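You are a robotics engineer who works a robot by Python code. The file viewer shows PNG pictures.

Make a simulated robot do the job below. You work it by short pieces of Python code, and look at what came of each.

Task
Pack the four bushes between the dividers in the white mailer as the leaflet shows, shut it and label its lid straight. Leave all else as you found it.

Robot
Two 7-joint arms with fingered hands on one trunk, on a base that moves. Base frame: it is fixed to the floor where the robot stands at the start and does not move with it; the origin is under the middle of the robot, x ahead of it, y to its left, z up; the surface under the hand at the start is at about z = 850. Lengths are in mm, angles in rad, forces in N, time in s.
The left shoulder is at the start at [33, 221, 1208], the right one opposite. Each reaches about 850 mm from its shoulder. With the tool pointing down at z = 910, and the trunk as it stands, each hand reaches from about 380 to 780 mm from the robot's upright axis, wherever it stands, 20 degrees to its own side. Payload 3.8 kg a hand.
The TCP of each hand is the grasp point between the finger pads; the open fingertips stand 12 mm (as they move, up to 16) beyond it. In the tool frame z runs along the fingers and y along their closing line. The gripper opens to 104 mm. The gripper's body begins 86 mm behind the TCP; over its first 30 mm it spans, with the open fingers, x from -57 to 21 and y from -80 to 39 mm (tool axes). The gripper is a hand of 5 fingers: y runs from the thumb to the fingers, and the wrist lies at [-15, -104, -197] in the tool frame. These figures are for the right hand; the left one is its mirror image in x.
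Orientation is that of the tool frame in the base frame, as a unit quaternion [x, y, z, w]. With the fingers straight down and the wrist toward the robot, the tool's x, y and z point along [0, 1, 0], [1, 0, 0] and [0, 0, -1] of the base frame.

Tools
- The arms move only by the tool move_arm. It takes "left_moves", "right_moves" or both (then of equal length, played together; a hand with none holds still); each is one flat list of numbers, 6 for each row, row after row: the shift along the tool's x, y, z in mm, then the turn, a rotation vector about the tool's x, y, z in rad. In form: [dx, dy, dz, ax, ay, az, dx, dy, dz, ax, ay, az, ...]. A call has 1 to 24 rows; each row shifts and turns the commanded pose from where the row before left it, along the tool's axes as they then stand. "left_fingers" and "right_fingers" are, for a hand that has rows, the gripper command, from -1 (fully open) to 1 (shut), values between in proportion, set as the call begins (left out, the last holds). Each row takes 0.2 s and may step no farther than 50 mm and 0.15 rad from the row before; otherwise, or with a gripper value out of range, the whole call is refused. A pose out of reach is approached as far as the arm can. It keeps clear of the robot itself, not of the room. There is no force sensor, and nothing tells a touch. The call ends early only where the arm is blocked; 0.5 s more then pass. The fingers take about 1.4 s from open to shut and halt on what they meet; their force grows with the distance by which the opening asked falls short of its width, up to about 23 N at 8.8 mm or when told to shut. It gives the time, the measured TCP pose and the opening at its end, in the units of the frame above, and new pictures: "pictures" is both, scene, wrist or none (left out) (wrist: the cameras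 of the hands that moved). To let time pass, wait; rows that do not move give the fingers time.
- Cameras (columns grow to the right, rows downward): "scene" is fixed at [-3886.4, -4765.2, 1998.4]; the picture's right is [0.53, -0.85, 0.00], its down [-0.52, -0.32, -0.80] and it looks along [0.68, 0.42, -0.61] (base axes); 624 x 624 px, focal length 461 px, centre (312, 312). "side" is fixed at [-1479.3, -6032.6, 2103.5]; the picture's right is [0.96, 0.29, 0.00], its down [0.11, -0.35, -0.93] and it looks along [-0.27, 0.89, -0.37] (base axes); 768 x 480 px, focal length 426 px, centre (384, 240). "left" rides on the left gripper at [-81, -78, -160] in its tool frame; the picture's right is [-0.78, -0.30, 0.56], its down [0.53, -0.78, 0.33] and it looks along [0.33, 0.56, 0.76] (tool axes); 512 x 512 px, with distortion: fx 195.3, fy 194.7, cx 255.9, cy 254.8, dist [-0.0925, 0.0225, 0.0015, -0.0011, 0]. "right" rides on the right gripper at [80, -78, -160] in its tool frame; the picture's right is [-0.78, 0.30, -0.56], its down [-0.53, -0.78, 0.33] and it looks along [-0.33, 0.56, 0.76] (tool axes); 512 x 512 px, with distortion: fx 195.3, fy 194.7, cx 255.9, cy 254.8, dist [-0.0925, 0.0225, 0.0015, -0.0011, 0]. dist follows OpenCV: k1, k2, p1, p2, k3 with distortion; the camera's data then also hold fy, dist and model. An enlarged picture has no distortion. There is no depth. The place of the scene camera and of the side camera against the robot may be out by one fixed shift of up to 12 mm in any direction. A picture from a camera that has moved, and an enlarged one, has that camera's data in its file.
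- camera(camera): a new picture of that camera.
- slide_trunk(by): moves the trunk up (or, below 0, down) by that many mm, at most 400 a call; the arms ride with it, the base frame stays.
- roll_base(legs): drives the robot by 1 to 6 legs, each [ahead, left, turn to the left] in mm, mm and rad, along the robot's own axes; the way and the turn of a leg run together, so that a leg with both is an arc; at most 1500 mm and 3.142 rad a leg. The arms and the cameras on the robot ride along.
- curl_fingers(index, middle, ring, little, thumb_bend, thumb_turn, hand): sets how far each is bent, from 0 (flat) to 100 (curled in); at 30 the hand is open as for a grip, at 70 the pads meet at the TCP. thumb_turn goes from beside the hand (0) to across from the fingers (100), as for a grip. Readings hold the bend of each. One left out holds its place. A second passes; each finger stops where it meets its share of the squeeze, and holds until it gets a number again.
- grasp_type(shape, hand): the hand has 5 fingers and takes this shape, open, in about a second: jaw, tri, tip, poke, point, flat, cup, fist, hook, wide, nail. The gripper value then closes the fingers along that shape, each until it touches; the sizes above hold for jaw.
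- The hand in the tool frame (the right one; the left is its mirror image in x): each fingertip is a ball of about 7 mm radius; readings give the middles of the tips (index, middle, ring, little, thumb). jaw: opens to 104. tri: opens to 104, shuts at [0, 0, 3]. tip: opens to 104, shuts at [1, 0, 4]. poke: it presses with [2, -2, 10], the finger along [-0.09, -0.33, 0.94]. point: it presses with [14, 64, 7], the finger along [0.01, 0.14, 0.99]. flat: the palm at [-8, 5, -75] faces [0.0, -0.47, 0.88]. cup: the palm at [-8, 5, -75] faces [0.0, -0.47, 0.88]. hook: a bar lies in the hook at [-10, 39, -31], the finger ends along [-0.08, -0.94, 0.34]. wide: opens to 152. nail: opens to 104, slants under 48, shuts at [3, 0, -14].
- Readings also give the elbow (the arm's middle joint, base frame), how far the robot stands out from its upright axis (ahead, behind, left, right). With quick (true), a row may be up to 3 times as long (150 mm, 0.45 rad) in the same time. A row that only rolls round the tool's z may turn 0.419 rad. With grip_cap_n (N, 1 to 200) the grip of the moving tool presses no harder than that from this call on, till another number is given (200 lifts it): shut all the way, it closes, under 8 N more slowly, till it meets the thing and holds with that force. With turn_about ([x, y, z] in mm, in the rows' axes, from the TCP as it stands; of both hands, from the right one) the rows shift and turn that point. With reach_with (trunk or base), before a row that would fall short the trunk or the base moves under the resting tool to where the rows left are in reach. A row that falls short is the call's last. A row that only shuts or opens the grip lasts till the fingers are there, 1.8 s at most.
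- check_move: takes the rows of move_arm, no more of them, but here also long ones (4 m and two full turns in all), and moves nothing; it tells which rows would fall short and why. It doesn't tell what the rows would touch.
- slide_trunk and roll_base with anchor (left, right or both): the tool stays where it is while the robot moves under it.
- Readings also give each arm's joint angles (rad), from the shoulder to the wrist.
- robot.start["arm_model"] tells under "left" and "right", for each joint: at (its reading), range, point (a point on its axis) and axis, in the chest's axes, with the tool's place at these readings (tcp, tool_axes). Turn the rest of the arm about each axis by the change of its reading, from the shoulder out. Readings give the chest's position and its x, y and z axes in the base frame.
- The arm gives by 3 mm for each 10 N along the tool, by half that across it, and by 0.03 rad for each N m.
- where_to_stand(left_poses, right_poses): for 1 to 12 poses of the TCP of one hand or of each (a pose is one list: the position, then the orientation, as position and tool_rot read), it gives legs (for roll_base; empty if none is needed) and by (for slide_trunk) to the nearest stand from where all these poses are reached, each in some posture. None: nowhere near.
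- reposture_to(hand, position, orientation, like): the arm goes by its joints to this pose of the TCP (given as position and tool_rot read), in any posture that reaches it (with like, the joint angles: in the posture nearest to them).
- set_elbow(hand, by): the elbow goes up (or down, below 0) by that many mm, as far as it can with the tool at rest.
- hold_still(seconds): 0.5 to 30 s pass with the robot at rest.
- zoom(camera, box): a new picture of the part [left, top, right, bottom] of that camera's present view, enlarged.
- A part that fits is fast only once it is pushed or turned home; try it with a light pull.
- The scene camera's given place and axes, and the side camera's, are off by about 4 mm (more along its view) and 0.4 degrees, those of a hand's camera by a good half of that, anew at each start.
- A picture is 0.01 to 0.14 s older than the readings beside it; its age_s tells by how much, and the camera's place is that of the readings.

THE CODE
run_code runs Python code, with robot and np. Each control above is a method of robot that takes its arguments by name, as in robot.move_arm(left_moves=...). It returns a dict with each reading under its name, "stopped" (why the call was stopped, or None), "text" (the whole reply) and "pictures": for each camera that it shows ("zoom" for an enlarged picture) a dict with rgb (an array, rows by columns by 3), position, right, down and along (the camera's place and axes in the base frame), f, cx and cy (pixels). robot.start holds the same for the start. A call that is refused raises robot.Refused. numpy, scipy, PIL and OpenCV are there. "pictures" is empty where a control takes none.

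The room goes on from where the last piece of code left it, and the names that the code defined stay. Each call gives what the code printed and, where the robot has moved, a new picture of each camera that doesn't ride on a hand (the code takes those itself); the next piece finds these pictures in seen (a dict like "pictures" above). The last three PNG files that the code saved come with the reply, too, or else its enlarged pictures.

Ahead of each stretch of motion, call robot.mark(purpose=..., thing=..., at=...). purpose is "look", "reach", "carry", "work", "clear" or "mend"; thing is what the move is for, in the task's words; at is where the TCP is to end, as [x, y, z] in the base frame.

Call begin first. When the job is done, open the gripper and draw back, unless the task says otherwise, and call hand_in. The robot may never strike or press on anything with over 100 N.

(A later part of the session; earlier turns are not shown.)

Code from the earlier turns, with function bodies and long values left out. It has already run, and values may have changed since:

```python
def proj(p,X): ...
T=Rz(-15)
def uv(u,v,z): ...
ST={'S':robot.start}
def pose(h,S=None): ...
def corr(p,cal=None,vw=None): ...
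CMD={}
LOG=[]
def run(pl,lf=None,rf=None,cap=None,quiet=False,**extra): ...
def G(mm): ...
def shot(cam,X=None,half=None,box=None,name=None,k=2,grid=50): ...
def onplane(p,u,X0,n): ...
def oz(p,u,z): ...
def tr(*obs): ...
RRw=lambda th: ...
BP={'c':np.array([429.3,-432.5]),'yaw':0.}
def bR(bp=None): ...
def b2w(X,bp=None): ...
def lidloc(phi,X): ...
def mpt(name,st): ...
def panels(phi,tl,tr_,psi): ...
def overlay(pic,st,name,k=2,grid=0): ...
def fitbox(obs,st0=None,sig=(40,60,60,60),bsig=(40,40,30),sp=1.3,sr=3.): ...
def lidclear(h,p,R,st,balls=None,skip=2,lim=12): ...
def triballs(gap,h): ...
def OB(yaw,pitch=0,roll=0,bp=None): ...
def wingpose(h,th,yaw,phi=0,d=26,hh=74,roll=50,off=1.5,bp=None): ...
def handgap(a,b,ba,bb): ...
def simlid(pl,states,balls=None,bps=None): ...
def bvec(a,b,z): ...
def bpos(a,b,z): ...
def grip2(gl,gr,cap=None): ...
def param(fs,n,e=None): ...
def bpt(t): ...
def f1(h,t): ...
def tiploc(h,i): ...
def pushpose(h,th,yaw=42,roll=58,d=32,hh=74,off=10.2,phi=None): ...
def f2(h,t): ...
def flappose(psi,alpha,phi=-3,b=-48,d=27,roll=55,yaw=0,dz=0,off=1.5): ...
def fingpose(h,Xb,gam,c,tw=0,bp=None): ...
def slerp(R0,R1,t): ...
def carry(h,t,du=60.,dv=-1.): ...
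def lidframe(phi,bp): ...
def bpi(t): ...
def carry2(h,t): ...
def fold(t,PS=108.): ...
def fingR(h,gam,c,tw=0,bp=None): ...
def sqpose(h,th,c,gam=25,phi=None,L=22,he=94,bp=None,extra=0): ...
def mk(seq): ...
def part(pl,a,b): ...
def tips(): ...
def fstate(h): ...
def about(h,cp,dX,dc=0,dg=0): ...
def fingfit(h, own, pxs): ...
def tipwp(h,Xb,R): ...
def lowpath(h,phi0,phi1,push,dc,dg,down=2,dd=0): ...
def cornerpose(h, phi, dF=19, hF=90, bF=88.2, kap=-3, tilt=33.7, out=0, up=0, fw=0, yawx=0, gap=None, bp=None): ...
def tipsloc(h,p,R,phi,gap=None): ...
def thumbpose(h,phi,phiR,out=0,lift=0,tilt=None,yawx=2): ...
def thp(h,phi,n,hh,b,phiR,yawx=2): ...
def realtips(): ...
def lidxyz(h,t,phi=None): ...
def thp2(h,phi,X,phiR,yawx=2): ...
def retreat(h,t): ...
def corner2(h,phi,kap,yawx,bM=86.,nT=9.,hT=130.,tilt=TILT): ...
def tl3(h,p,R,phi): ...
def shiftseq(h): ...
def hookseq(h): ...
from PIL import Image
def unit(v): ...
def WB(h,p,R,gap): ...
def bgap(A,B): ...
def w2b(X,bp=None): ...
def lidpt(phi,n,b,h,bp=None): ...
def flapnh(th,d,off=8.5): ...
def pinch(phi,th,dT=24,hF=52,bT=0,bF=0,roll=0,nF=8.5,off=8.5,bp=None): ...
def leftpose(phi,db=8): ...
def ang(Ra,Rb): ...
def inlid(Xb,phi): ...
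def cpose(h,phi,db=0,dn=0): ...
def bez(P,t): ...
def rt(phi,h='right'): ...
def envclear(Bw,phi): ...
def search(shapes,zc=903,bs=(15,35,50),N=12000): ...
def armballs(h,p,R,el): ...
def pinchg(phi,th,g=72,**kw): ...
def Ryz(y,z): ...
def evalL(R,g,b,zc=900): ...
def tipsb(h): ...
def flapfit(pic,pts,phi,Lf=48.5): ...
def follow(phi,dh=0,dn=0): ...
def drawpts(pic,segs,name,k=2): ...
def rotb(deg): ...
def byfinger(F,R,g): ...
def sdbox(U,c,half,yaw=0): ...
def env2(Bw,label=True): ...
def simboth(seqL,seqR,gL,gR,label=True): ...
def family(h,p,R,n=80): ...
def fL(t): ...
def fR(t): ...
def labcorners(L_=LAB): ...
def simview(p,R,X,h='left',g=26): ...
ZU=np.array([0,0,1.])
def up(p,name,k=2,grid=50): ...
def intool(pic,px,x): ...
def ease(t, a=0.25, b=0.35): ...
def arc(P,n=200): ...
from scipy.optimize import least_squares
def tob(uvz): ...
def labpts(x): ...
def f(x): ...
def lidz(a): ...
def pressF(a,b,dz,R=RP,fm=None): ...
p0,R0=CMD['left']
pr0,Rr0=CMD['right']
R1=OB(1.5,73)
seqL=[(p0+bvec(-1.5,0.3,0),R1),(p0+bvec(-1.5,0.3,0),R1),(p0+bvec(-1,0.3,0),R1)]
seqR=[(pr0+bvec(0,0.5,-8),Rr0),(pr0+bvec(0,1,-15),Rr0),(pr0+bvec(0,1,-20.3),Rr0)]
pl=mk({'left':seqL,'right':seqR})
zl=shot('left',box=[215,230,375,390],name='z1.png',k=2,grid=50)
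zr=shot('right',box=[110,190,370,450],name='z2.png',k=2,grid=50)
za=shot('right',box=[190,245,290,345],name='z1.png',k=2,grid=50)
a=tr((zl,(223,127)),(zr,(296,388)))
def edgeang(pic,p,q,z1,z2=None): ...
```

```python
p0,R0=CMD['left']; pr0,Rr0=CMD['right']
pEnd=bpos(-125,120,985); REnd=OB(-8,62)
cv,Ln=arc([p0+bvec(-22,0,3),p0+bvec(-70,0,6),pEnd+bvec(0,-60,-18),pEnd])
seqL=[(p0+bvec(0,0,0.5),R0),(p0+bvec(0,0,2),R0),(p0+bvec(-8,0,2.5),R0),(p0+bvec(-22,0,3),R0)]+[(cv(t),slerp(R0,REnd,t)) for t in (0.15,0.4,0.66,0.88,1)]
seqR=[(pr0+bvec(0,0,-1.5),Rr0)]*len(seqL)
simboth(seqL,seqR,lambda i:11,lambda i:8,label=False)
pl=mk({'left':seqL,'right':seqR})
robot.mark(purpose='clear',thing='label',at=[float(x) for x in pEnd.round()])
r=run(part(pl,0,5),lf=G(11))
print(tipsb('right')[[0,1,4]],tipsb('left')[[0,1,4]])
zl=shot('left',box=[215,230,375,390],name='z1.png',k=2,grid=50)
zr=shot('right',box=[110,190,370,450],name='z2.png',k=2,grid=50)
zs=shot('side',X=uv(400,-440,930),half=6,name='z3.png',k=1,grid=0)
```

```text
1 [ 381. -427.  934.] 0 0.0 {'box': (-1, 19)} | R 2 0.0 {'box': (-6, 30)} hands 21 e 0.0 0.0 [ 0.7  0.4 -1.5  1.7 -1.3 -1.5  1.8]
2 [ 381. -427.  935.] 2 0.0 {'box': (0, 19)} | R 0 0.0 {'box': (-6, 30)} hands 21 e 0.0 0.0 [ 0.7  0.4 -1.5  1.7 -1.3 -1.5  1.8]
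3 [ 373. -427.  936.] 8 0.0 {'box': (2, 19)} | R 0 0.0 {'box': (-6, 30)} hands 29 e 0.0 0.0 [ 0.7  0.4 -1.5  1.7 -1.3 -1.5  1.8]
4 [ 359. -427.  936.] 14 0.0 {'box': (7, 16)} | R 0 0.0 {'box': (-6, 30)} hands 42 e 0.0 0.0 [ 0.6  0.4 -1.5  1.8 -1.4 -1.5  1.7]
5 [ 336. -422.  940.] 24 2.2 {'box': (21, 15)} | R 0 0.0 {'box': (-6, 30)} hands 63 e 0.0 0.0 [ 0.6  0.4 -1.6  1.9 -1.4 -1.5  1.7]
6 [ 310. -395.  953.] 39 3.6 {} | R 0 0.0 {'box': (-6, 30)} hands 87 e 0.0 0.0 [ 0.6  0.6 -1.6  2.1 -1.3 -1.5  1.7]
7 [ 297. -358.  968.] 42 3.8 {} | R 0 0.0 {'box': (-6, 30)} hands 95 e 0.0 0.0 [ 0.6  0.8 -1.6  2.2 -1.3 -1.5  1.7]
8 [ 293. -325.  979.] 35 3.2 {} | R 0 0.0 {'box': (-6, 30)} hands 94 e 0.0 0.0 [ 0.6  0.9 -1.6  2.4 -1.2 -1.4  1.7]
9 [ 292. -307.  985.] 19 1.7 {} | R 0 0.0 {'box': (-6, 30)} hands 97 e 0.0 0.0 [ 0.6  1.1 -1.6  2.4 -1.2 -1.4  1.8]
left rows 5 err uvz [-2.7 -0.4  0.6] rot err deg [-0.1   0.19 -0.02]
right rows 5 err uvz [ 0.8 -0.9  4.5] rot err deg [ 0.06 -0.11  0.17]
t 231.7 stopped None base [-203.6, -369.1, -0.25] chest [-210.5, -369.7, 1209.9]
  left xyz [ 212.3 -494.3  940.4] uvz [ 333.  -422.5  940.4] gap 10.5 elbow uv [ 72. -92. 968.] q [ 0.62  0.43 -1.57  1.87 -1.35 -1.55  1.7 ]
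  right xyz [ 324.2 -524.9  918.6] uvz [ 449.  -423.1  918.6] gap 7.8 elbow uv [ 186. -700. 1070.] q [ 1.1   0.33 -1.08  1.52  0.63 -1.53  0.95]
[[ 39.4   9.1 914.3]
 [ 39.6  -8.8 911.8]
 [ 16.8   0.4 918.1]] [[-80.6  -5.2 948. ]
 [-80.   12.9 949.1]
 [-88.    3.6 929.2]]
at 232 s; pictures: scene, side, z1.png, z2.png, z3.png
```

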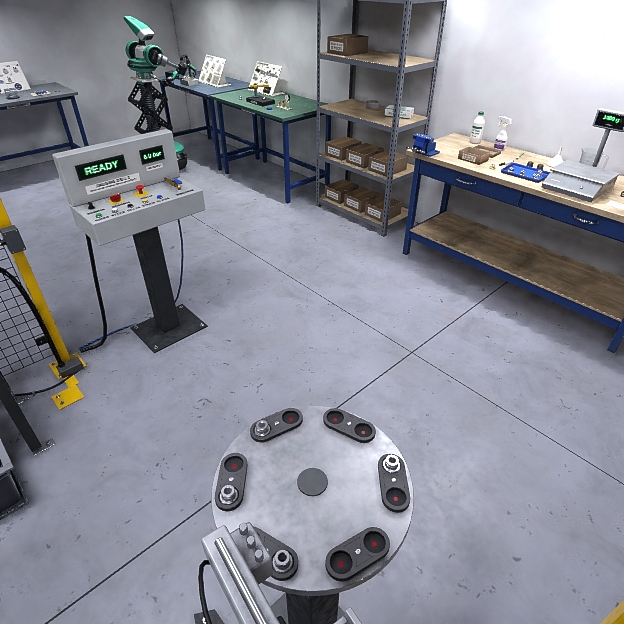

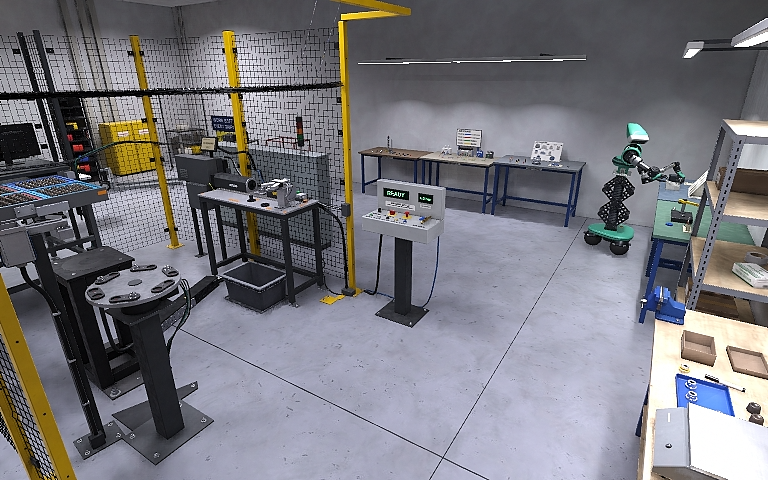

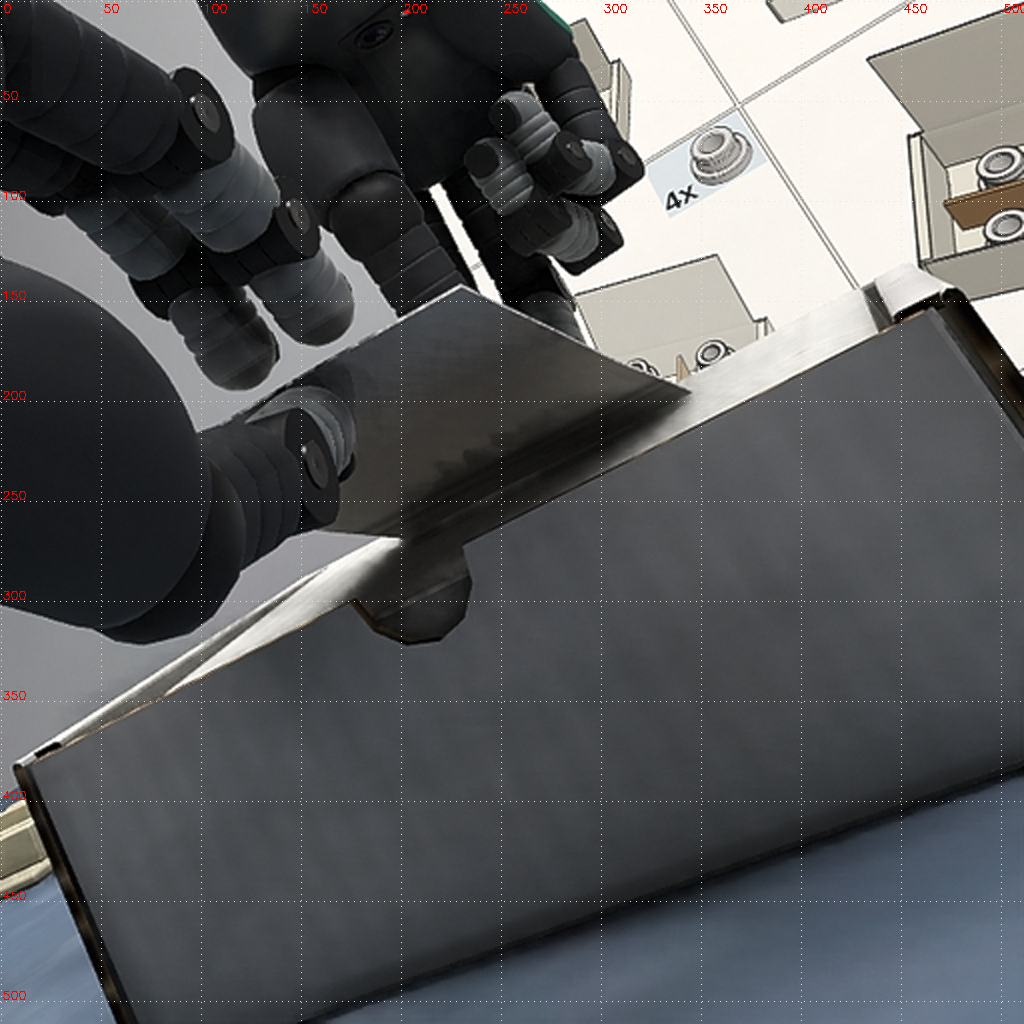

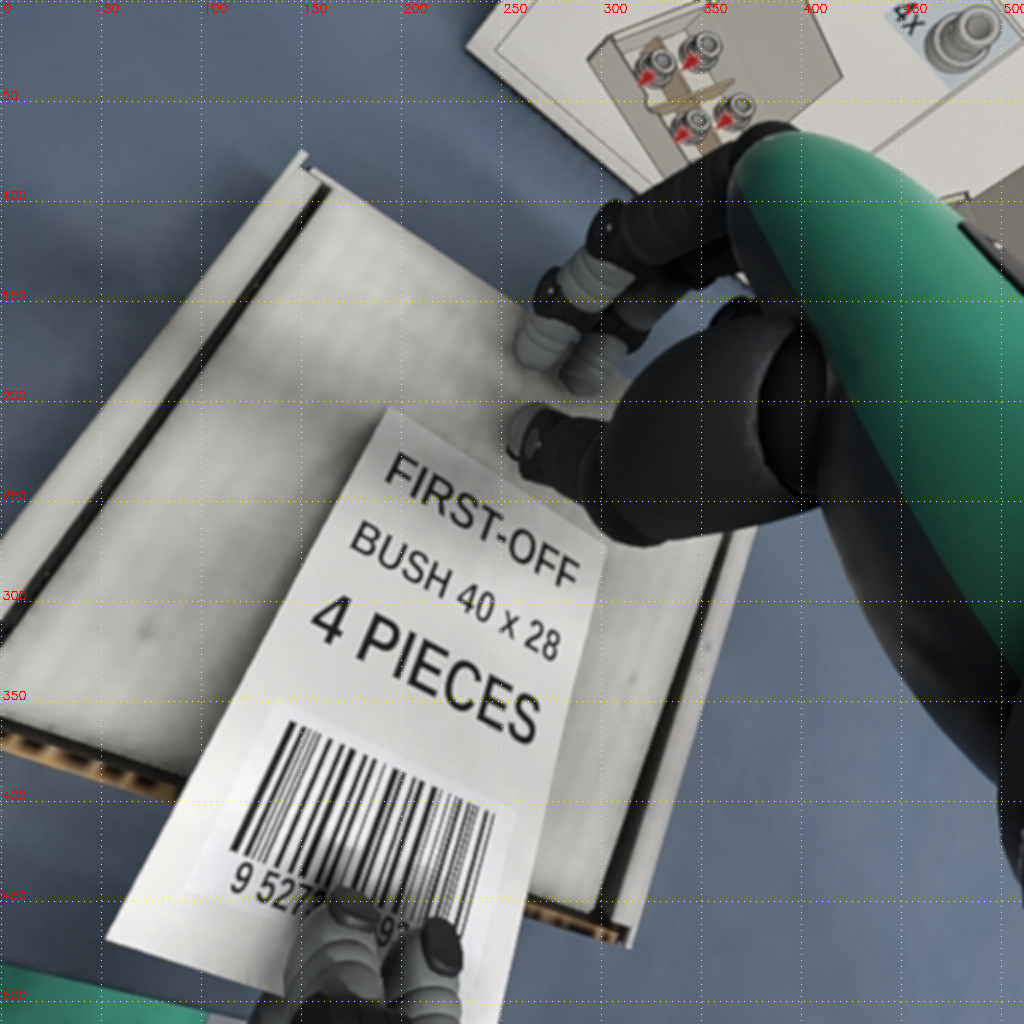

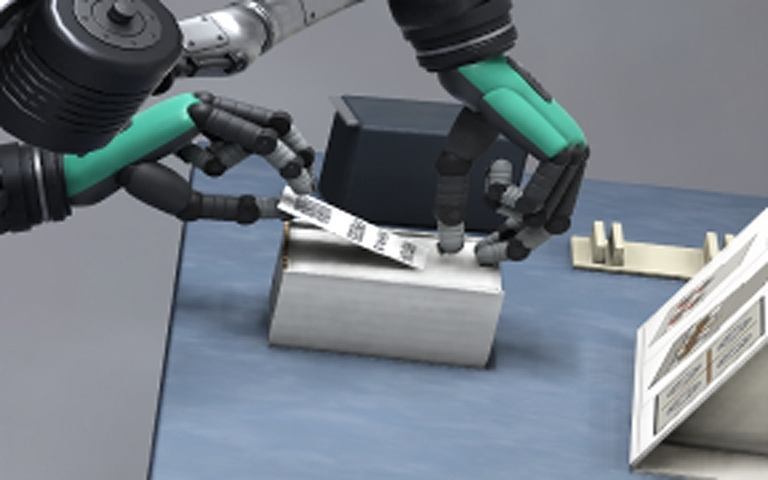

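```python
import re
print(LOG[-1][:1500])
out=[]
for t_ in LOG:
    m=re.search(r't\s*=?\s*([\d.]+)',t_); g=re.findall(r'finger_gap[^\d-]*([-\d.]+)',t_)
    out.append((m.group(1) if m else None,g))
print(out[:60])
za=shot('left',box=[235,265,295,325],name='z1.png',k=2,grid=0)
g=np.clip((za['rgb']/255.)**0.55*255,0,255).astype(np.uint8); Image.fromarray(g).resize((1024,1024),Image.BICUBIC).save('z1.png')
zs=shot('side',X=uv(370,-425,930),half=3,name='z3.png',k=1,grid=0)
```

```text
t: 231.7
left_position: [212.3, -494.3, 940.4]
left_tool_rot: [0.639, 0.503, 0.36, 0.457]
left_finger_gap: 10.5
left_shape: tri
left_bend: [69.0, 68.0, 100.0, 100.0, 65.0, 100.0]
left_fingertips: [[-8.7, 9.1, 3.1], [9.4, 10.4, 3.4], [25.3, -4.4, -64.8], [36.8, -5.3, -71.0], [0.1, -11.1, 2.2]]
left_joint angles: [0.62, 0.433, -1.571, 1.869, -1.351, -1.552, 1.7]
left_elbow: [45.7, -107.0, 968.0]
right_position: [324.2, -524.9, 918.6]
right_tool_rot: [0.782, 0.617, -0.053, -0.068]
right_finger_gap: 7.8
right_shape: tri
right_bend: [69.0, 67.0, 95.0, 96.0, 67.0, 100.0]
right_fingertips: [[9.0, 10.6, 2.5], [-8.9, 11.2, 4.9], [-25.2, -6.9, -54.2], [-36.5, -7.8, -62.2], [0.3, -12.3, 2.7]]
right_joint angles: [1.101, 0.33, -1.079, 1.524, 0.634, -1.527, 0.946]
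right_elbow: [-1.4, -724.3, 1070.5]
left joints allow a turn about the tool's z of: [4.887, -1.92]
right joints allow a turn about the tool's z of: [1.396, -1.92]
trunk travel left (down, up): [-282.0, 174.0]
robot x, y, heading: [-203.6, -369.1, -0.25]
stands out: [605.0, 389.0, 370.0, 367.0]
chest position: [-210.5, -369.7, 1209.9]
chest axes: [[0.9658, -0.2463, -0.081], [0.2472, 0.969, 0.0003], [0.0784, -0.0203, 0.9967]]
[(None, ['103.6', '103.8']), (None, ['28.4', '103.8']), (None, ['0.7', '103.8']), (None, ['0.7', '103.8']), (None, ['0.8', '103.8']), (None, ['0.6', '103.8']), (None, ['0.2', '103.8']), (None, ['16.0', '103.8']), (None, ['20.2', '103.8']), (None, ['0.0', '103.8']), (None, ['0.0', '103.8']), (None, ['0.0', '103.8']), (None, ['17.5', '103.8']), (None, ['45.3', '103.8']), (None, ['23.4', '103.8']), (None, ['24.5', '103.8']), (None, ['33.8', '103.8']), (None, ['47.1', '103.8']), (None, ['23.9', '103.8']), (None, ['23.9', '103.8']), (None, ['34.1', '103.8']), (None, ['47.9', '103.8']), (None, ['23.5', '103.8']), (None, ['23.5', '103.8']), (None, ['35.0', '103.8']), (None, ['46.4', '103.8']), (None, ['46.4', '103.8']), (None, ['22.8', '103.8']), (None, ['22.0', '103.8']), (None, ['21.7', '103.8']), (None, ['33.5', '0.5']), (None, ['0.3', '0.5']), (None, ['0.3', '0.5']), (None, ['28.2', '25.5']), (None, ['0.0', '0.0']), (None, ['0.0', '0.3']), (None, ['50.5', '50.0']), (None, ['49.9', '50.4']), (None, ['50.1', '49.8']), (None, ['49.7', '49.8']), (None, ['50.2', '49.8']), (None, ['50.6', '0.1']), (None, ['98.2', '0.1']), (None, ['98.2', '0.1']), (None, ['141.8', '101.3']), (None, ['149.1', '134.3']), (None, ['150.2', '151.0']), (None, ['153.7', '146.0']), (None, ['152.4', '146.0']), (None, ['154.2', '149.4']), (None, ['150.1', '145.2']), (None, ['58.4', '59.0']),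 (None, ['61.9', '58.9']), (None, ['49.7', '59.3']), (None, ['49.8', '58.7']), (None, ['51.6', '58.6']), (None, ['50.0', '59.5']), (None, ['49.8', '59.2']), (None, ['57.7', '58.8']), (None, ['59.6', '83.8'])]
at 232 s; pictures: z1.png, z3.png
```

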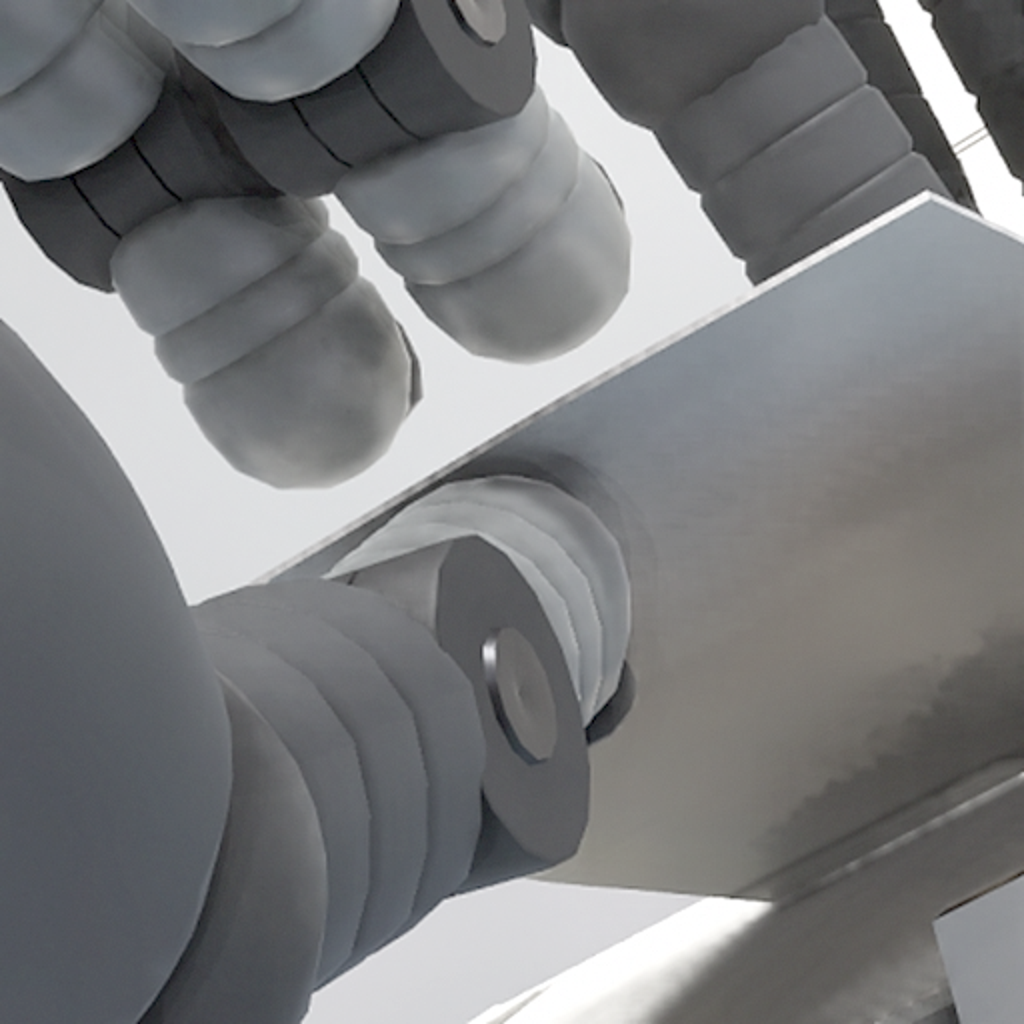

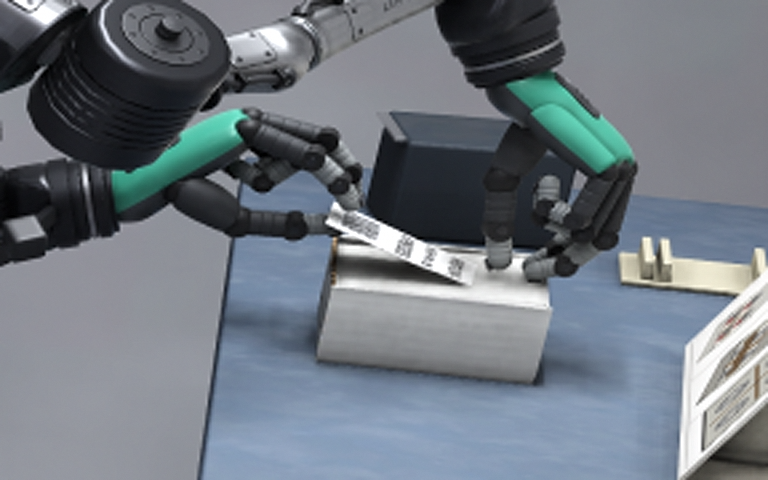

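```python
prev=None
for i,t_ in enumerate(LOG):
    tt=float(re.search(r'^t: ([\d.]+)',t_,re.M).group(1)); g=re.findall(r'finger_gap: ([-\d.]+)',t_)
    sh=re.findall(r'_shape: (\w+)',t_); b=re.search(r'left_bend: (\[.*?\])',t_).group(1); tp=re.search(r'left_fingertips: (\[.*\])',t_).group(1); tp=np.array(eval(tp))
    if i<37 or i>len(LOG)-12: print(i,tt,g,sh,b,tp[[0,1,4],1])
r=robot.check_move(left_moves=[0,0,0,0,0,0]); pL_,RL_=pose('left')
print(((np.array(r['left fingertips at the last pose, as now bent (base frame)'])-CMD['left'][0])@CMD['left'][1]).round(1))
```

```text
0 5.8 ['103.6', '103.8'] ['jaw', 'jaw'] [30.0, 30.0, 30.0, 30.0, 30.0, 97.0] [ 58.2  59.3 -58.6]
1 8.4 ['28.4', '103.8'] ['tri', 'jaw'] [60.0, 60.0, 95.0, 96.0, 59.0, 100.0] [ 20.3  19.8 -22.3]
2 13.4 ['0.7', '103.8'] ['tri', 'jaw'] [70.0, 70.0, 100.0, 100.0, 70.0, 100.0] [ 5.7  6.8 -7.3]
3 14.7 ['0.7', '103.8'] ['tri', 'jaw'] [70.0, 70.0, 100.0, 100.0, 70.0, 100.0] [ 5.7  6.8 -7.3]
4 15.6 ['0.8', '103.8'] ['tri', 'jaw'] [70.0, 70.0, 100.0, 100.0, 70.0, 100.0] [ 5.7  6.8 -7.3]
5 16.5 ['0.6', '103.8'] ['tri', 'jaw'] [70.0, 70.0, 100.0, 100.0, 70.0, 100.0] [ 5.7  6.1 -7.3]
6 17.2 ['0.2', '103.8'] ['tri', 'jaw'] [70.0, 70.0, 100.0, 100.0, 70.0, 100.0] [ 5.3  6.9 -7.3]
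7 22.0 ['16.0', '103.8'] ['tri', 'jaw'] [63.0, 64.0, 95.0, 96.0, 64.0, 100.0] [ 15.1  14.9 -15.8]
8 23.2 ['20.2', '103.8'] ['tri', 'jaw'] [61.0, 62.0, 95.0, 96.0, 62.0, 100.0] [ 17.7  17.3 -18.7]
9 28.5 ['0.0', '103.8'] ['tri', 'jaw'] [69.0, 70.0, 100.0, 100.0, 70.0, 100.0] [ 6.1  6.9 -7.2]
10 29.6 ['0.0', '103.8'] ['tri', 'jaw'] [69.0, 70.0, 100.0, 100.0, 70.0, 100.0] [ 6.1  6.9 -7.2]
11 31.5 ['0.0', '103.8'] ['tri', 'jaw'] [70.0, 70.0, 100.0, 100.0, 70.0, 100.0] [ 6.1  7.4 -7.2]
12 36.4 ['17.5', '103.8'] ['tri', 'jaw'] [63.0, 63.0, 95.0, 96.0, 64.0, 100.0] [ 15.7  16.  -16.8]
13 38.8 ['45.3', '103.8'] ['tip', 'jaw'] [52.0, 93.0, 95.0, 96.0, 53.0, 100.0] [ 29.1  -3.9 -31.2]
14 43.5 ['23.4', '103.8'] ['tip', 'jaw'] [60.0, 100.0, 100.0, 100.0, 61.0, 100.0] [ 19.7  -3.3 -19.3]
15 45.1 ['24.5', '103.8'] ['tip', 'jaw'] [61.0, 100.0, 100.0, 100.0, 61.0, 100.0] [ 17.9  -3.3 -20.2]
16 49.9 ['33.8', '103.8'] ['tip', 'jaw'] [56.0, 93.0, 95.0, 96.0, 57.0, 100.0] [ 23.8  -4.  -24.8]
17 51.2 ['47.1', '103.8'] ['tip', 'jaw'] [51.0, 93.0, 95.0, 96.0, 53.0, 100.0] [ 31.1  -4.  -32.4]
18 56.6 ['23.9', '103.8'] ['tip', 'jaw'] [61.0, 100.0, 100.0, 100.0, 59.0, 100.0] [ 17.8  -1.7 -20.7]
19 58.2 ['23.9', '103.8'] ['tip', 'jaw'] [61.0, 100.0, 100.0, 100.0, 59.0, 100.0] [ 17.8  -1.7 -20.4]
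20 64.2 ['34.1', '103.8'] ['tip', 'jaw'] [56.0, 93.0, 95.0, 96.0, 56.0, 100.0] [ 24.6  -3.8 -25.2]
21 65.3 ['47.9', '103.8'] ['tip', 'jaw'] [51.0, 93.0, 95.0, 96.0, 50.0, 100.0] [ 31.   -3.8 -32.5]
22 71.6 ['23.5', '103.8'] ['tip', 'jaw'] [62.0, 100.0, 100.0, 100.0, 58.0, 100.0] [ 15.2  -2.6 -21.7]
23 73.1 ['23.5', '103.8'] ['tip', 'jaw'] [62.0, 100.0, 100.0, 100.0, 58.0, 100.0] [ 15.2  -2.6 -21.7]
24 79.0 ['35.0', '103.8'] ['tip', 'jaw'] [55.0, 93.0, 95.0, 96.0, 56.0, 100.0] [ 24.8  -3.9 -25.5]
25 85.5 ['46.4', '103.8'] ['tip', 'jaw'] [51.0, 93.0, 95.0, 96.0, 53.0, 100.0] [ 30.8  -3.9 -32.1]
26 86.8 ['46.4', '103.8'] ['tip', 'jaw'] [51.0, 93.0, 95.0, 96.0, 53.0, 100.0] [ 30.8  -3.9 -32.1]
27 91.6 ['22.8', '103.8'] ['tip', 'jaw'] [62.0, 100.0, 100.0, 100.0, 59.0, 100.0] [ 16.4  -2.9 -20.1]
28 99.5 ['22.0', '103.8'] ['tip', 'jaw'] [63.0, 100.0, 100.0, 100.0, 61.0, 100.0] [ 15.5  -2.9 -19.9]
29 101.0 ['21.7', '103.8'] ['tip', 'jaw'] [62.0, 100.0, 100.0, 100.0, 60.0, 100.0] [ 16.3  -2.9 -20. ]
30 108.0 ['33.5', '0.5'] ['tip', 'poke'] [56.0, 93.0, 95.0, 96.0, 57.0, 100.0] [ 24.7  -4.7 -25.7]
31 112.5 ['0.3', '0.5'] ['poke', 'poke'] [71.0, 93.0, 95.0, 96.0, 100.0, 100.0] [-0.8 -4.2 -3.5]
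32 115.5 ['0.3', '0.5'] ['poke', 'poke'] [71.0, 93.0, 95.0, 96.0, 100.0, 100.0] [ 0.4 -4.2 -3.5]
33 119.2 ['28.2', '25.5'] ['tri', 'tri'] [61.0, 60.0, 95.0, 96.0, 59.0, 100.0] [ 19.1  20.9 -19.6]
34 123.8 ['0.0', '0.0'] ['tri', 'tri'] [70.0, 70.0, 100.0, 100.0, 70.0, 100.0] [ 5.5  4.3 -6.7]
35 127.1 ['0.0', '0.3'] ['tri', 'tri'] [70.0, 70.0, 100.0, 100.0, 70.0, 100.0] [ 5.5  7.2 -5.8]
36 130.1 ['50.5', '50.0'] ['tri', 'tri'] [51.0, 50.0, 95.0, 96.0, 51.0, 100.0] [ 31.6  33.2 -33.1]
69 214.2 ['39.6', '92.5'] ['tri', 'tri'] [55.0, 55.0, 95.0, 96.0, 55.0, 100.0] [ 26.4  27.9 -29.4]
70 215.1 ['39.6', '90.4'] ['tri', 'tri'] [55.0, 55.0, 95.0, 96.0, 55.0, 100.0] [ 26.4  27.9 -28. ]
71 218.8 ['28.9', '90.9'] ['tri', 'tri'] [59.0, 60.0, 95.0, 96.0, 59.0, 100.0] [ 20.9  21.6 -21.8]
72 220.0 ['28.9', '90.9'] ['tri', 'tri'] [59.0, 60.0, 95.0, 96.0, 59.0, 100.0] [ 20.9  21.6 -21.8]
73 220.9 ['28.9', '90.9'] ['tri', 'tri'] [59.0, 60.0, 95.0, 96.0, 59.0, 100.0] [ 20.9  21.6 -21.8]
74 223.9 ['0.3', '90.9'] ['tri', 'tri'] [71.0, 71.0, 100.0, 100.0, 69.0, 100.0] [ 5.4  4.8 -6.1]
75 225.2 ['0.3', '90.9'] ['tri', 'tri'] [71.0, 71.0, 100.0, 100.0, 69.0, 100.0] [ 5.4  4.8 -6.1]
76 227.7 ['0.3', '7.4'] ['tri', 'tri'] [71.0, 71.0, 100.0, 100.0, 69.0, 100.0] [ 5.4  4.8 -6.1]
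77 229.1 ['0.2', '7.4'] ['tri', 'tri'] [71.0, 71.0, 100.0, 100.0, 69.0, 100.0] [ 4.2  4.7 -6.1]
78 230.1 ['0.1', '7.5'] ['tri', 'tri'] [71.0, 71.0, 100.0, 100.0, 69.0, 100.0] [ 4.2  4.7 -6.1]
79 231.7 ['10.5', '7.8'] ['tri', 'tri'] [69.0, 68.0, 100.0, 100.0, 65.0, 100.0] [  9.1  10.4 -11.1]
[[ -9.9   7.9   0.9]
 [  9.    8.4   2.4]
 [ 25.2  -5.4 -66.5]
 [ 37.1  -6.4 -72.5]
 [ -0.4 -12.5  -0.1]]
at 232 s; pictures: scene, side
```

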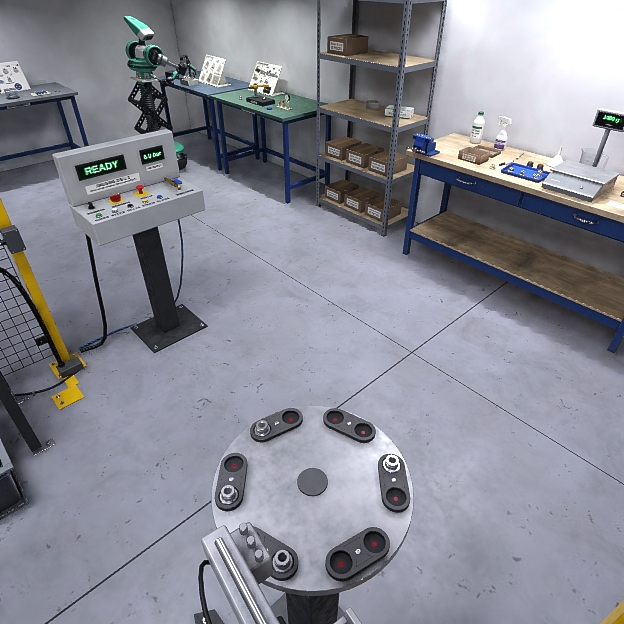

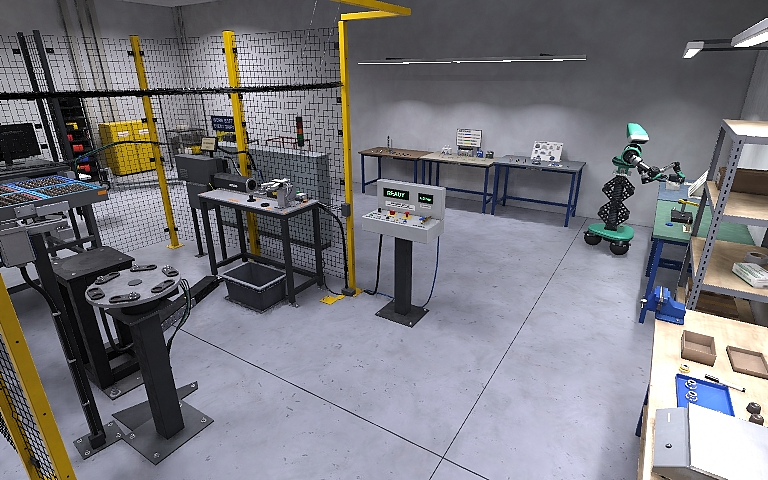

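```python
zl=shot('left',box=[215,230,375,390],name='z1.png',k=2,grid=50)
zr=shot('right',box=[100,210,370,480],name='z2.png',k=2,grid=50)
```

```text
at 232 s; pictures: z1.png, z2.png
```

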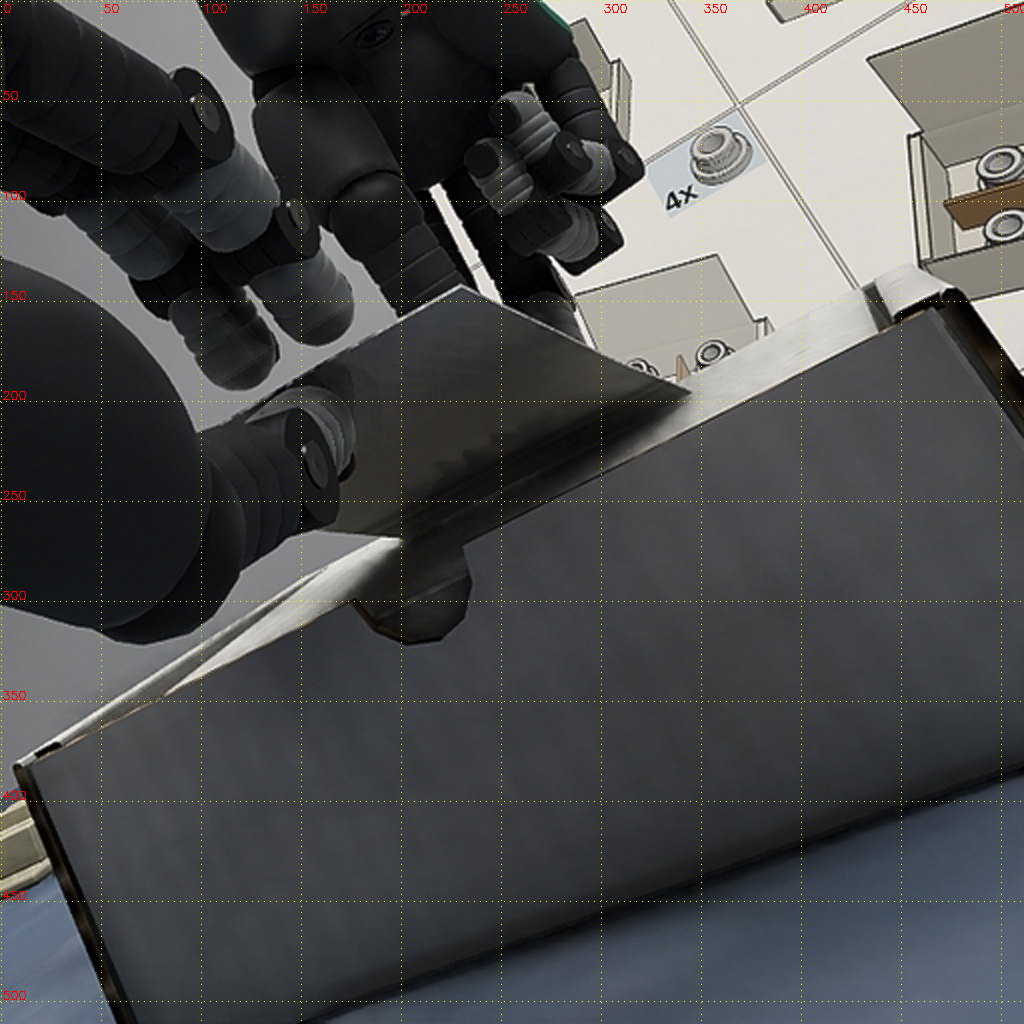

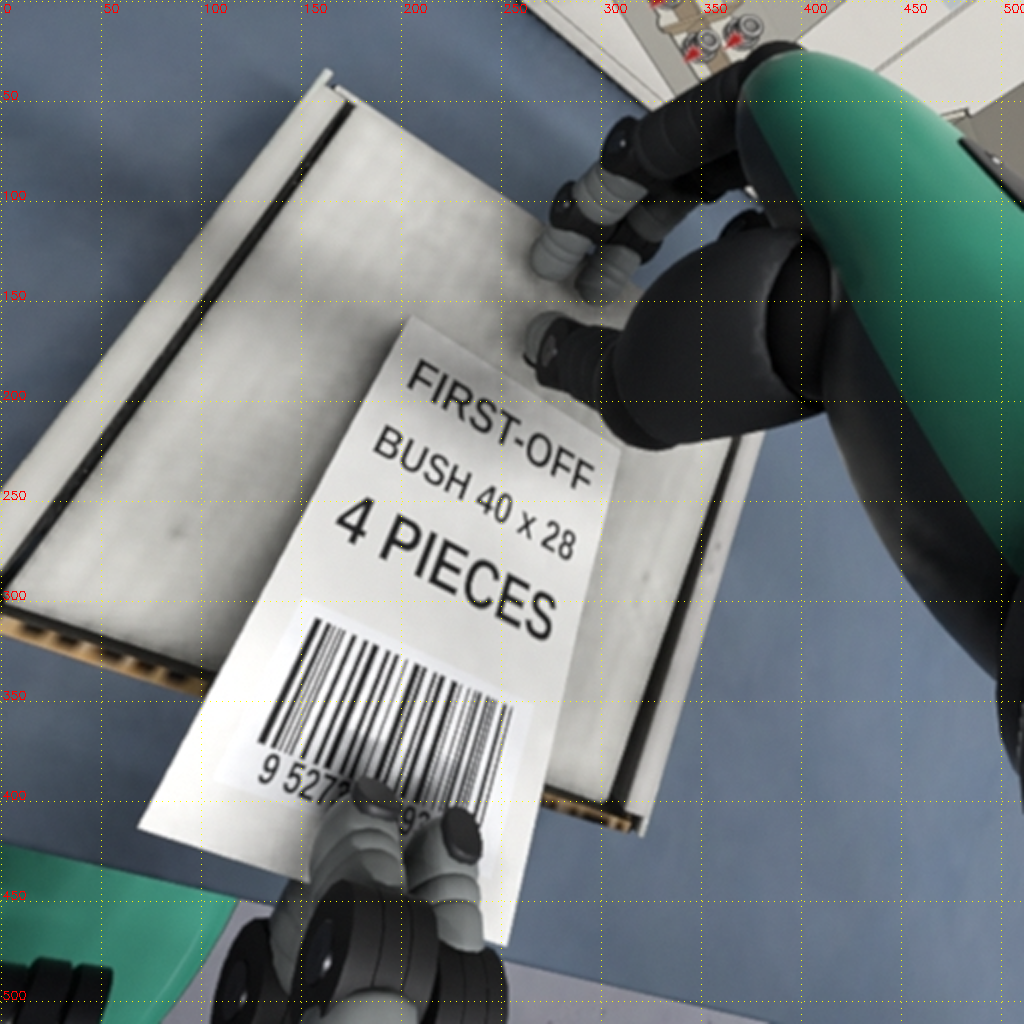

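```python
fitbox(obs=[(zr,(164,33.5),'oBL'),(zr,(321.5,418.5),'oFR'),(zl,(7,383),'oFL'),(zl,(477,144.5),'oFR')],sig=(1,1,1,1))
Bm=T@bR(BP)
print('front wall',edgeang(zr,(0,317),(315,416),905),'lid left',edgeang(zr,(178,53.5),(2,294),907.5,903))
def fitlabel(obs,x0):
    def f(x):
        P=labpts(x[:8]); out=[]
        for pic,px,k,w in obs:
            X=P[k]+(x[8:11] if pic is zl else 0); out+=list((proj(corr(pic),X)[0]-px)*w)
        return np.r_[out,(x[8:11]-[0,-1,-1])*0.7,(x[7]-2*x[6]+x[5])*0.1]
    s=least_squares(f,np.r_[x0,0,0,0]); print(s.x.round(1),np.abs(s.fun).max().round(1))
    LP=labpts(s.x[:8]); print({k:w2b(v).round(1).tolist() for k,v in LP.items()}); return s.x
xl=fitlabel([(zl,(229.5,143),(0,-1),1),(zl,(345.5,195.5),(3,-1),1),(zl,(201,269),(3,1),0.5),(zr,(253.5,473),(0,-1),1.5),(zr,(68.5,413.5),(0,1),1.5),(zr,(205.5,158),(3,1),1.5),(zr,(311,225),(3,-1),0.7)],[-75,4,938,0,0,22,19,15])
print(tipsb('left')[[0,1,4]],w2b(pose('left')[0]).round(1),w2b(CMD['left'][0]).round(1),tipsb('right')[[0,1,4]])
print((Bm.T@CMD['left'][1]).round(3))
```

```text
res [0.9 0.2 0.3 0.6]
box [ 403.2 -424.8   -0.3] phi,wL,wR,flap [93.2 90.  90.  90. ] [[-0.6, -0.6, 1.0, 0.8, -0.5, -0.0], [-0.2, 0.8, 0.6, -0.3, -0.2, -0.3]]
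front wall (np.float64(0.38), array([-66. ,  74.4, 905. ]), array([-64.9, -86. , 905. ])) lid left (np.float64(-0.2), array([ 60.7,  78.3, 907.5]), array([-59.9,  78.7, 903. ]))
[-73.8   3.3 938.7  -2.8   0.1  27.7  19.2  10.7  -0.3  -0.2  -0.4] 0.7
{(0, 1): [-71.9, 41.2, 938.8], (0, -1): [-75.7, -34.7, 938.6], (1, 1): [-42.4, 39.8, 923.3], (1, -1): [-46.2, -36.1, 923.1], (2, 1): [-11.0, 38.3, 912.4], (2, -1): [-14.8, -37.6, 912.2], (3, 1): [21.7, 36.7, 906.2], (3, -1): [18.0, -39.2, 906.0]}
[[-64.   -6.6 948. ]
 [-63.9  11.5 949.1]
 [-71.7   2.  929.2]] [-70.2   1.9 940.4] [-67.4   2.4 939.8] [[ 55.6  11.2 914.3]
 [ 56.3  -6.6 911.8]
 [ 33.3   1.8 918.1]]
[[-0.03   0.32   0.947]
 [ 1.     0.008  0.029]
 [ 0.002  0.948 -0.32 ]]
at 232 s; pictures: none, as the robot has not moved
```

```python
RP=OB(0,-6,0); FM=np.array([0,11.0,4.0])
def lidz(a): return 907.4-(62.7-a)*0.045
pr0,Rr0=CMD['right']; pE,_=pressF(41,0,14,RP)
seqR=[(pr0+bvec(-2,0,12),Rr0),(pE+bvec(3,0,-1),slerp(Rr0,RP,0.7)),(pE,RP)]
pl=mk({'left':[CMD['left']]*3,'right':seqR})
robot.mark(purpose='mend',thing='label',at=[float(x) for x in pE.round()])
r=run(pl,lf=1.0,cap=5)
print(ST['S']['left_fingertips'],ST['S']['left_bend'],ST['S']['left_finger_gap'],tipsb('right')[[0,1,4]])
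zl=shot('left',box=[215,230,375,390],name='z1.png',k=2,grid=50)
zr=shot('right',box=[100,200,370,470],name='z2.png',k=2,grid=50)
```

```text
left rows 3 err uvz [ 0.3 -0.3  0.4] rot err deg [-0.1   0.19 -0.02]
right rows 3 err uvz [-0.6 -0.1  0.8] rot err deg [ 0.14  0.23 -0.17]
t 232.8 stopped None base [-203.5, -369.1, -0.25] chest [-208.5, -370.7, 1210.0]
  left xyz [ 215.3 -495.   940.2] uvz [ 336.1 -422.4  940.2] gap 5.4 elbow uv [ 72. -92. 968.] q [ 0.62  0.43 -1.57  1.87 -1.35 -1.55  1.7 ]
  right xyz [ 308.3 -522.7  933.6] uvz [ 433.1 -425.1  933.6] gap 7.8 elbow uv [ 183. -714. 1068.] q [ 1.08  0.38 -1.08  1.67  0.58 -1.58  1.03]
[[-7.9, 3.7, 3.2], [9.5, 2.8, 2.5], [24.3, -7.5, -59.5], [36.1, -8.0, -64.3], [0.2, -10.3, 1.1]] [71.0, 71.0, 97.0, 98.0, 66.0, 100.0] 5.4 [[ 40.3   8.7 928.6]
 [ 41.5  -9.5 928.2]
 [ 17.4   0.2 932.3]]
at 233 s; pictures: scene, side, z1.png, z2.png
```

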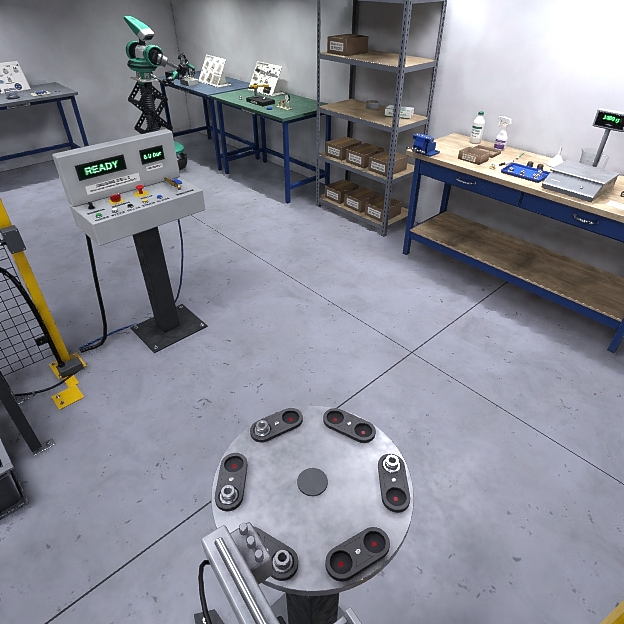

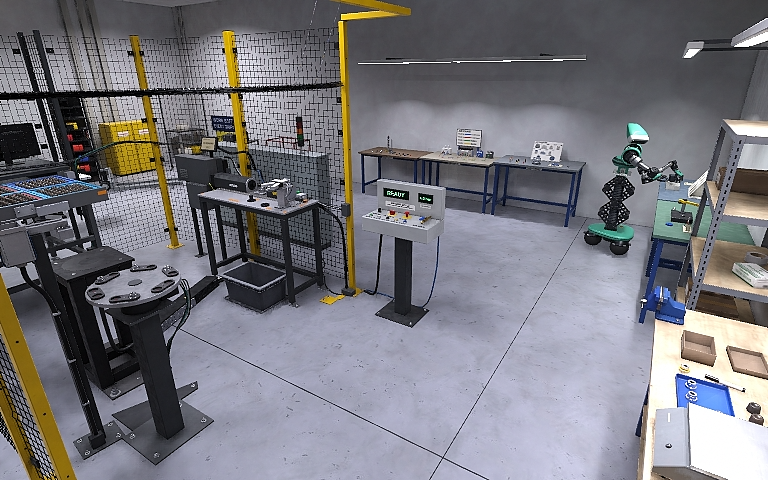

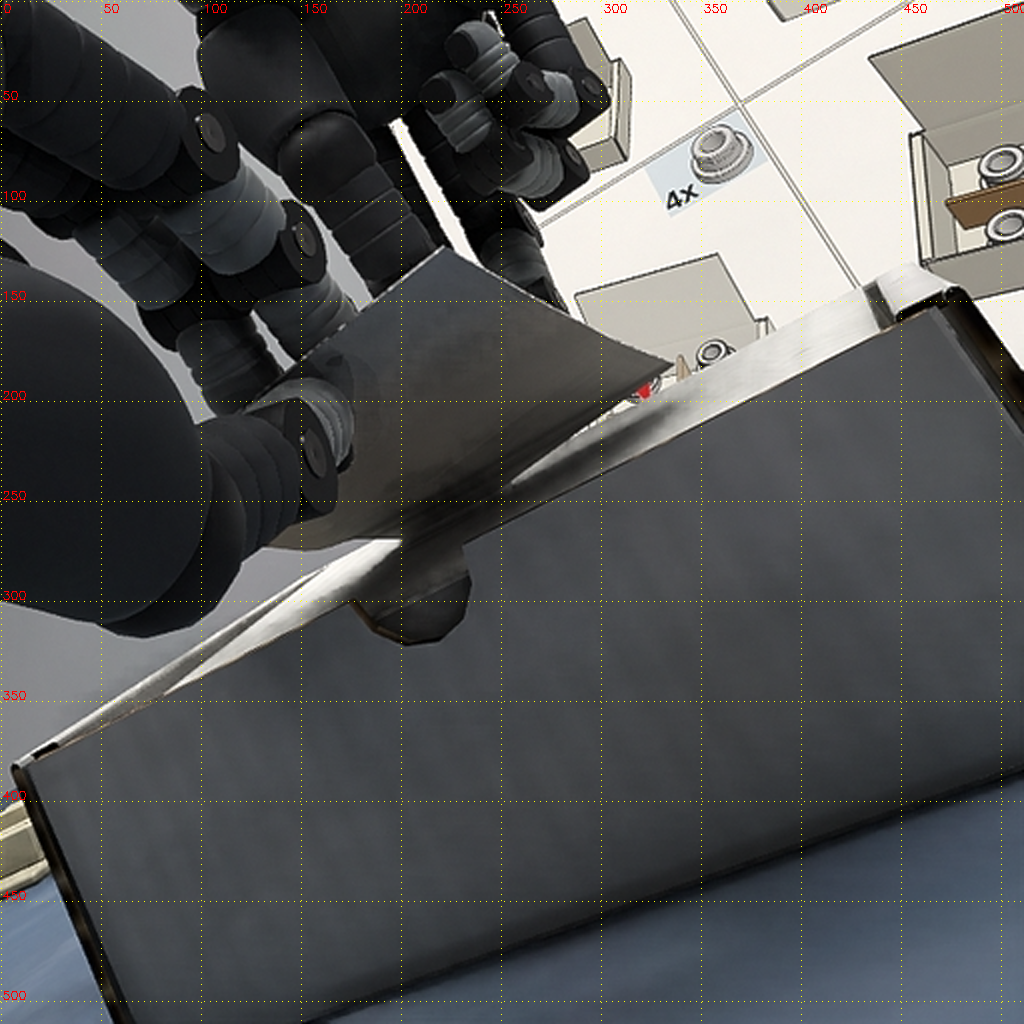

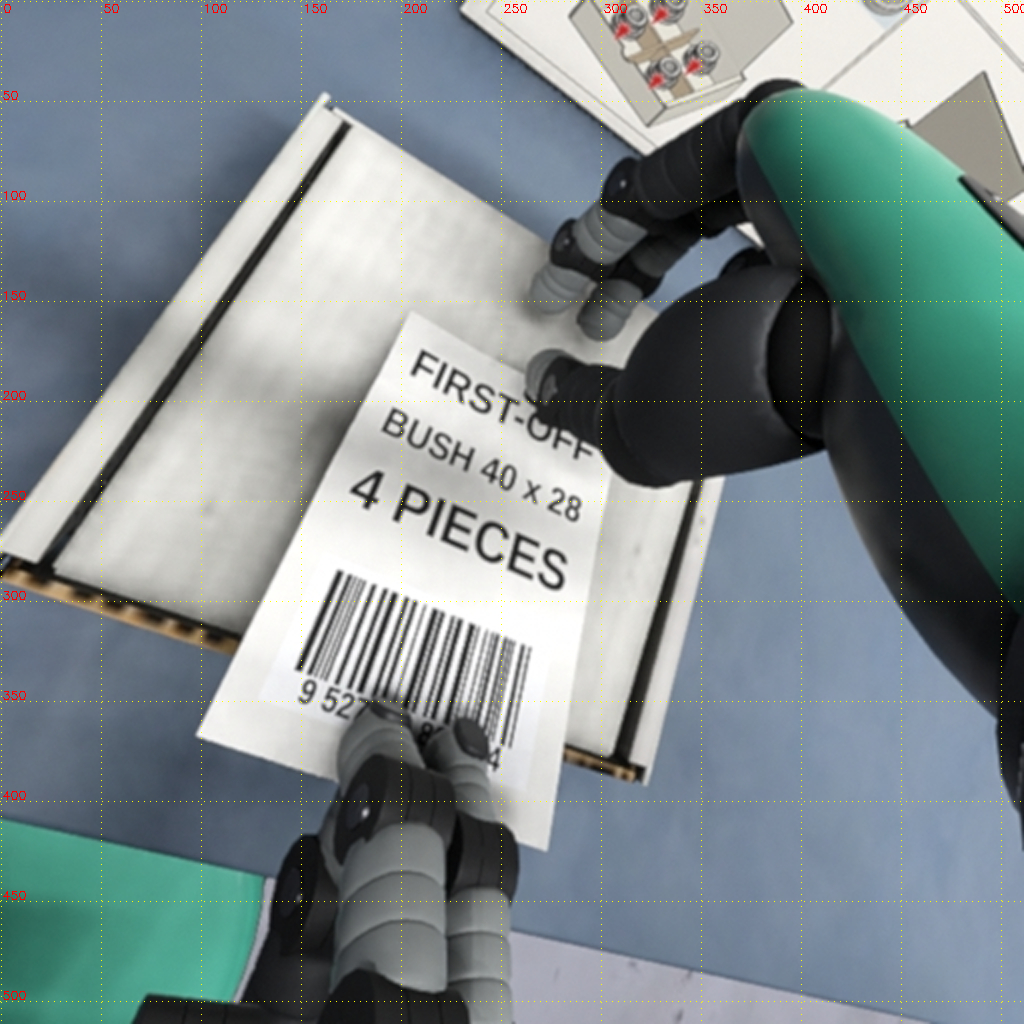

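```python
zl=shot('left',box=[215,230,375,390],name='z1.png',k=2,grid=50)
zr=shot('right',box=[100,200,370,470],name='z2.png',k=2,grid=50)
r=robot.check_move(left_moves=[0,0,0,0,0,0])
print(((np.array(r['left fingertips at the last pose, as now bent (base frame)'])-CMD['left'][0])@CMD['left'][1]).round(1))
```

```text
[[ -8.2   2.7   1.1]
 [  8.3   1.8   1.6]
 [ 25.1  -8.8 -61. ]
 [ 36.1  -9.7 -66.7]
 [ -0.4 -11.5  -0.4]]
at 233 s; pictures: scene, side, z1.png, z2.png
```

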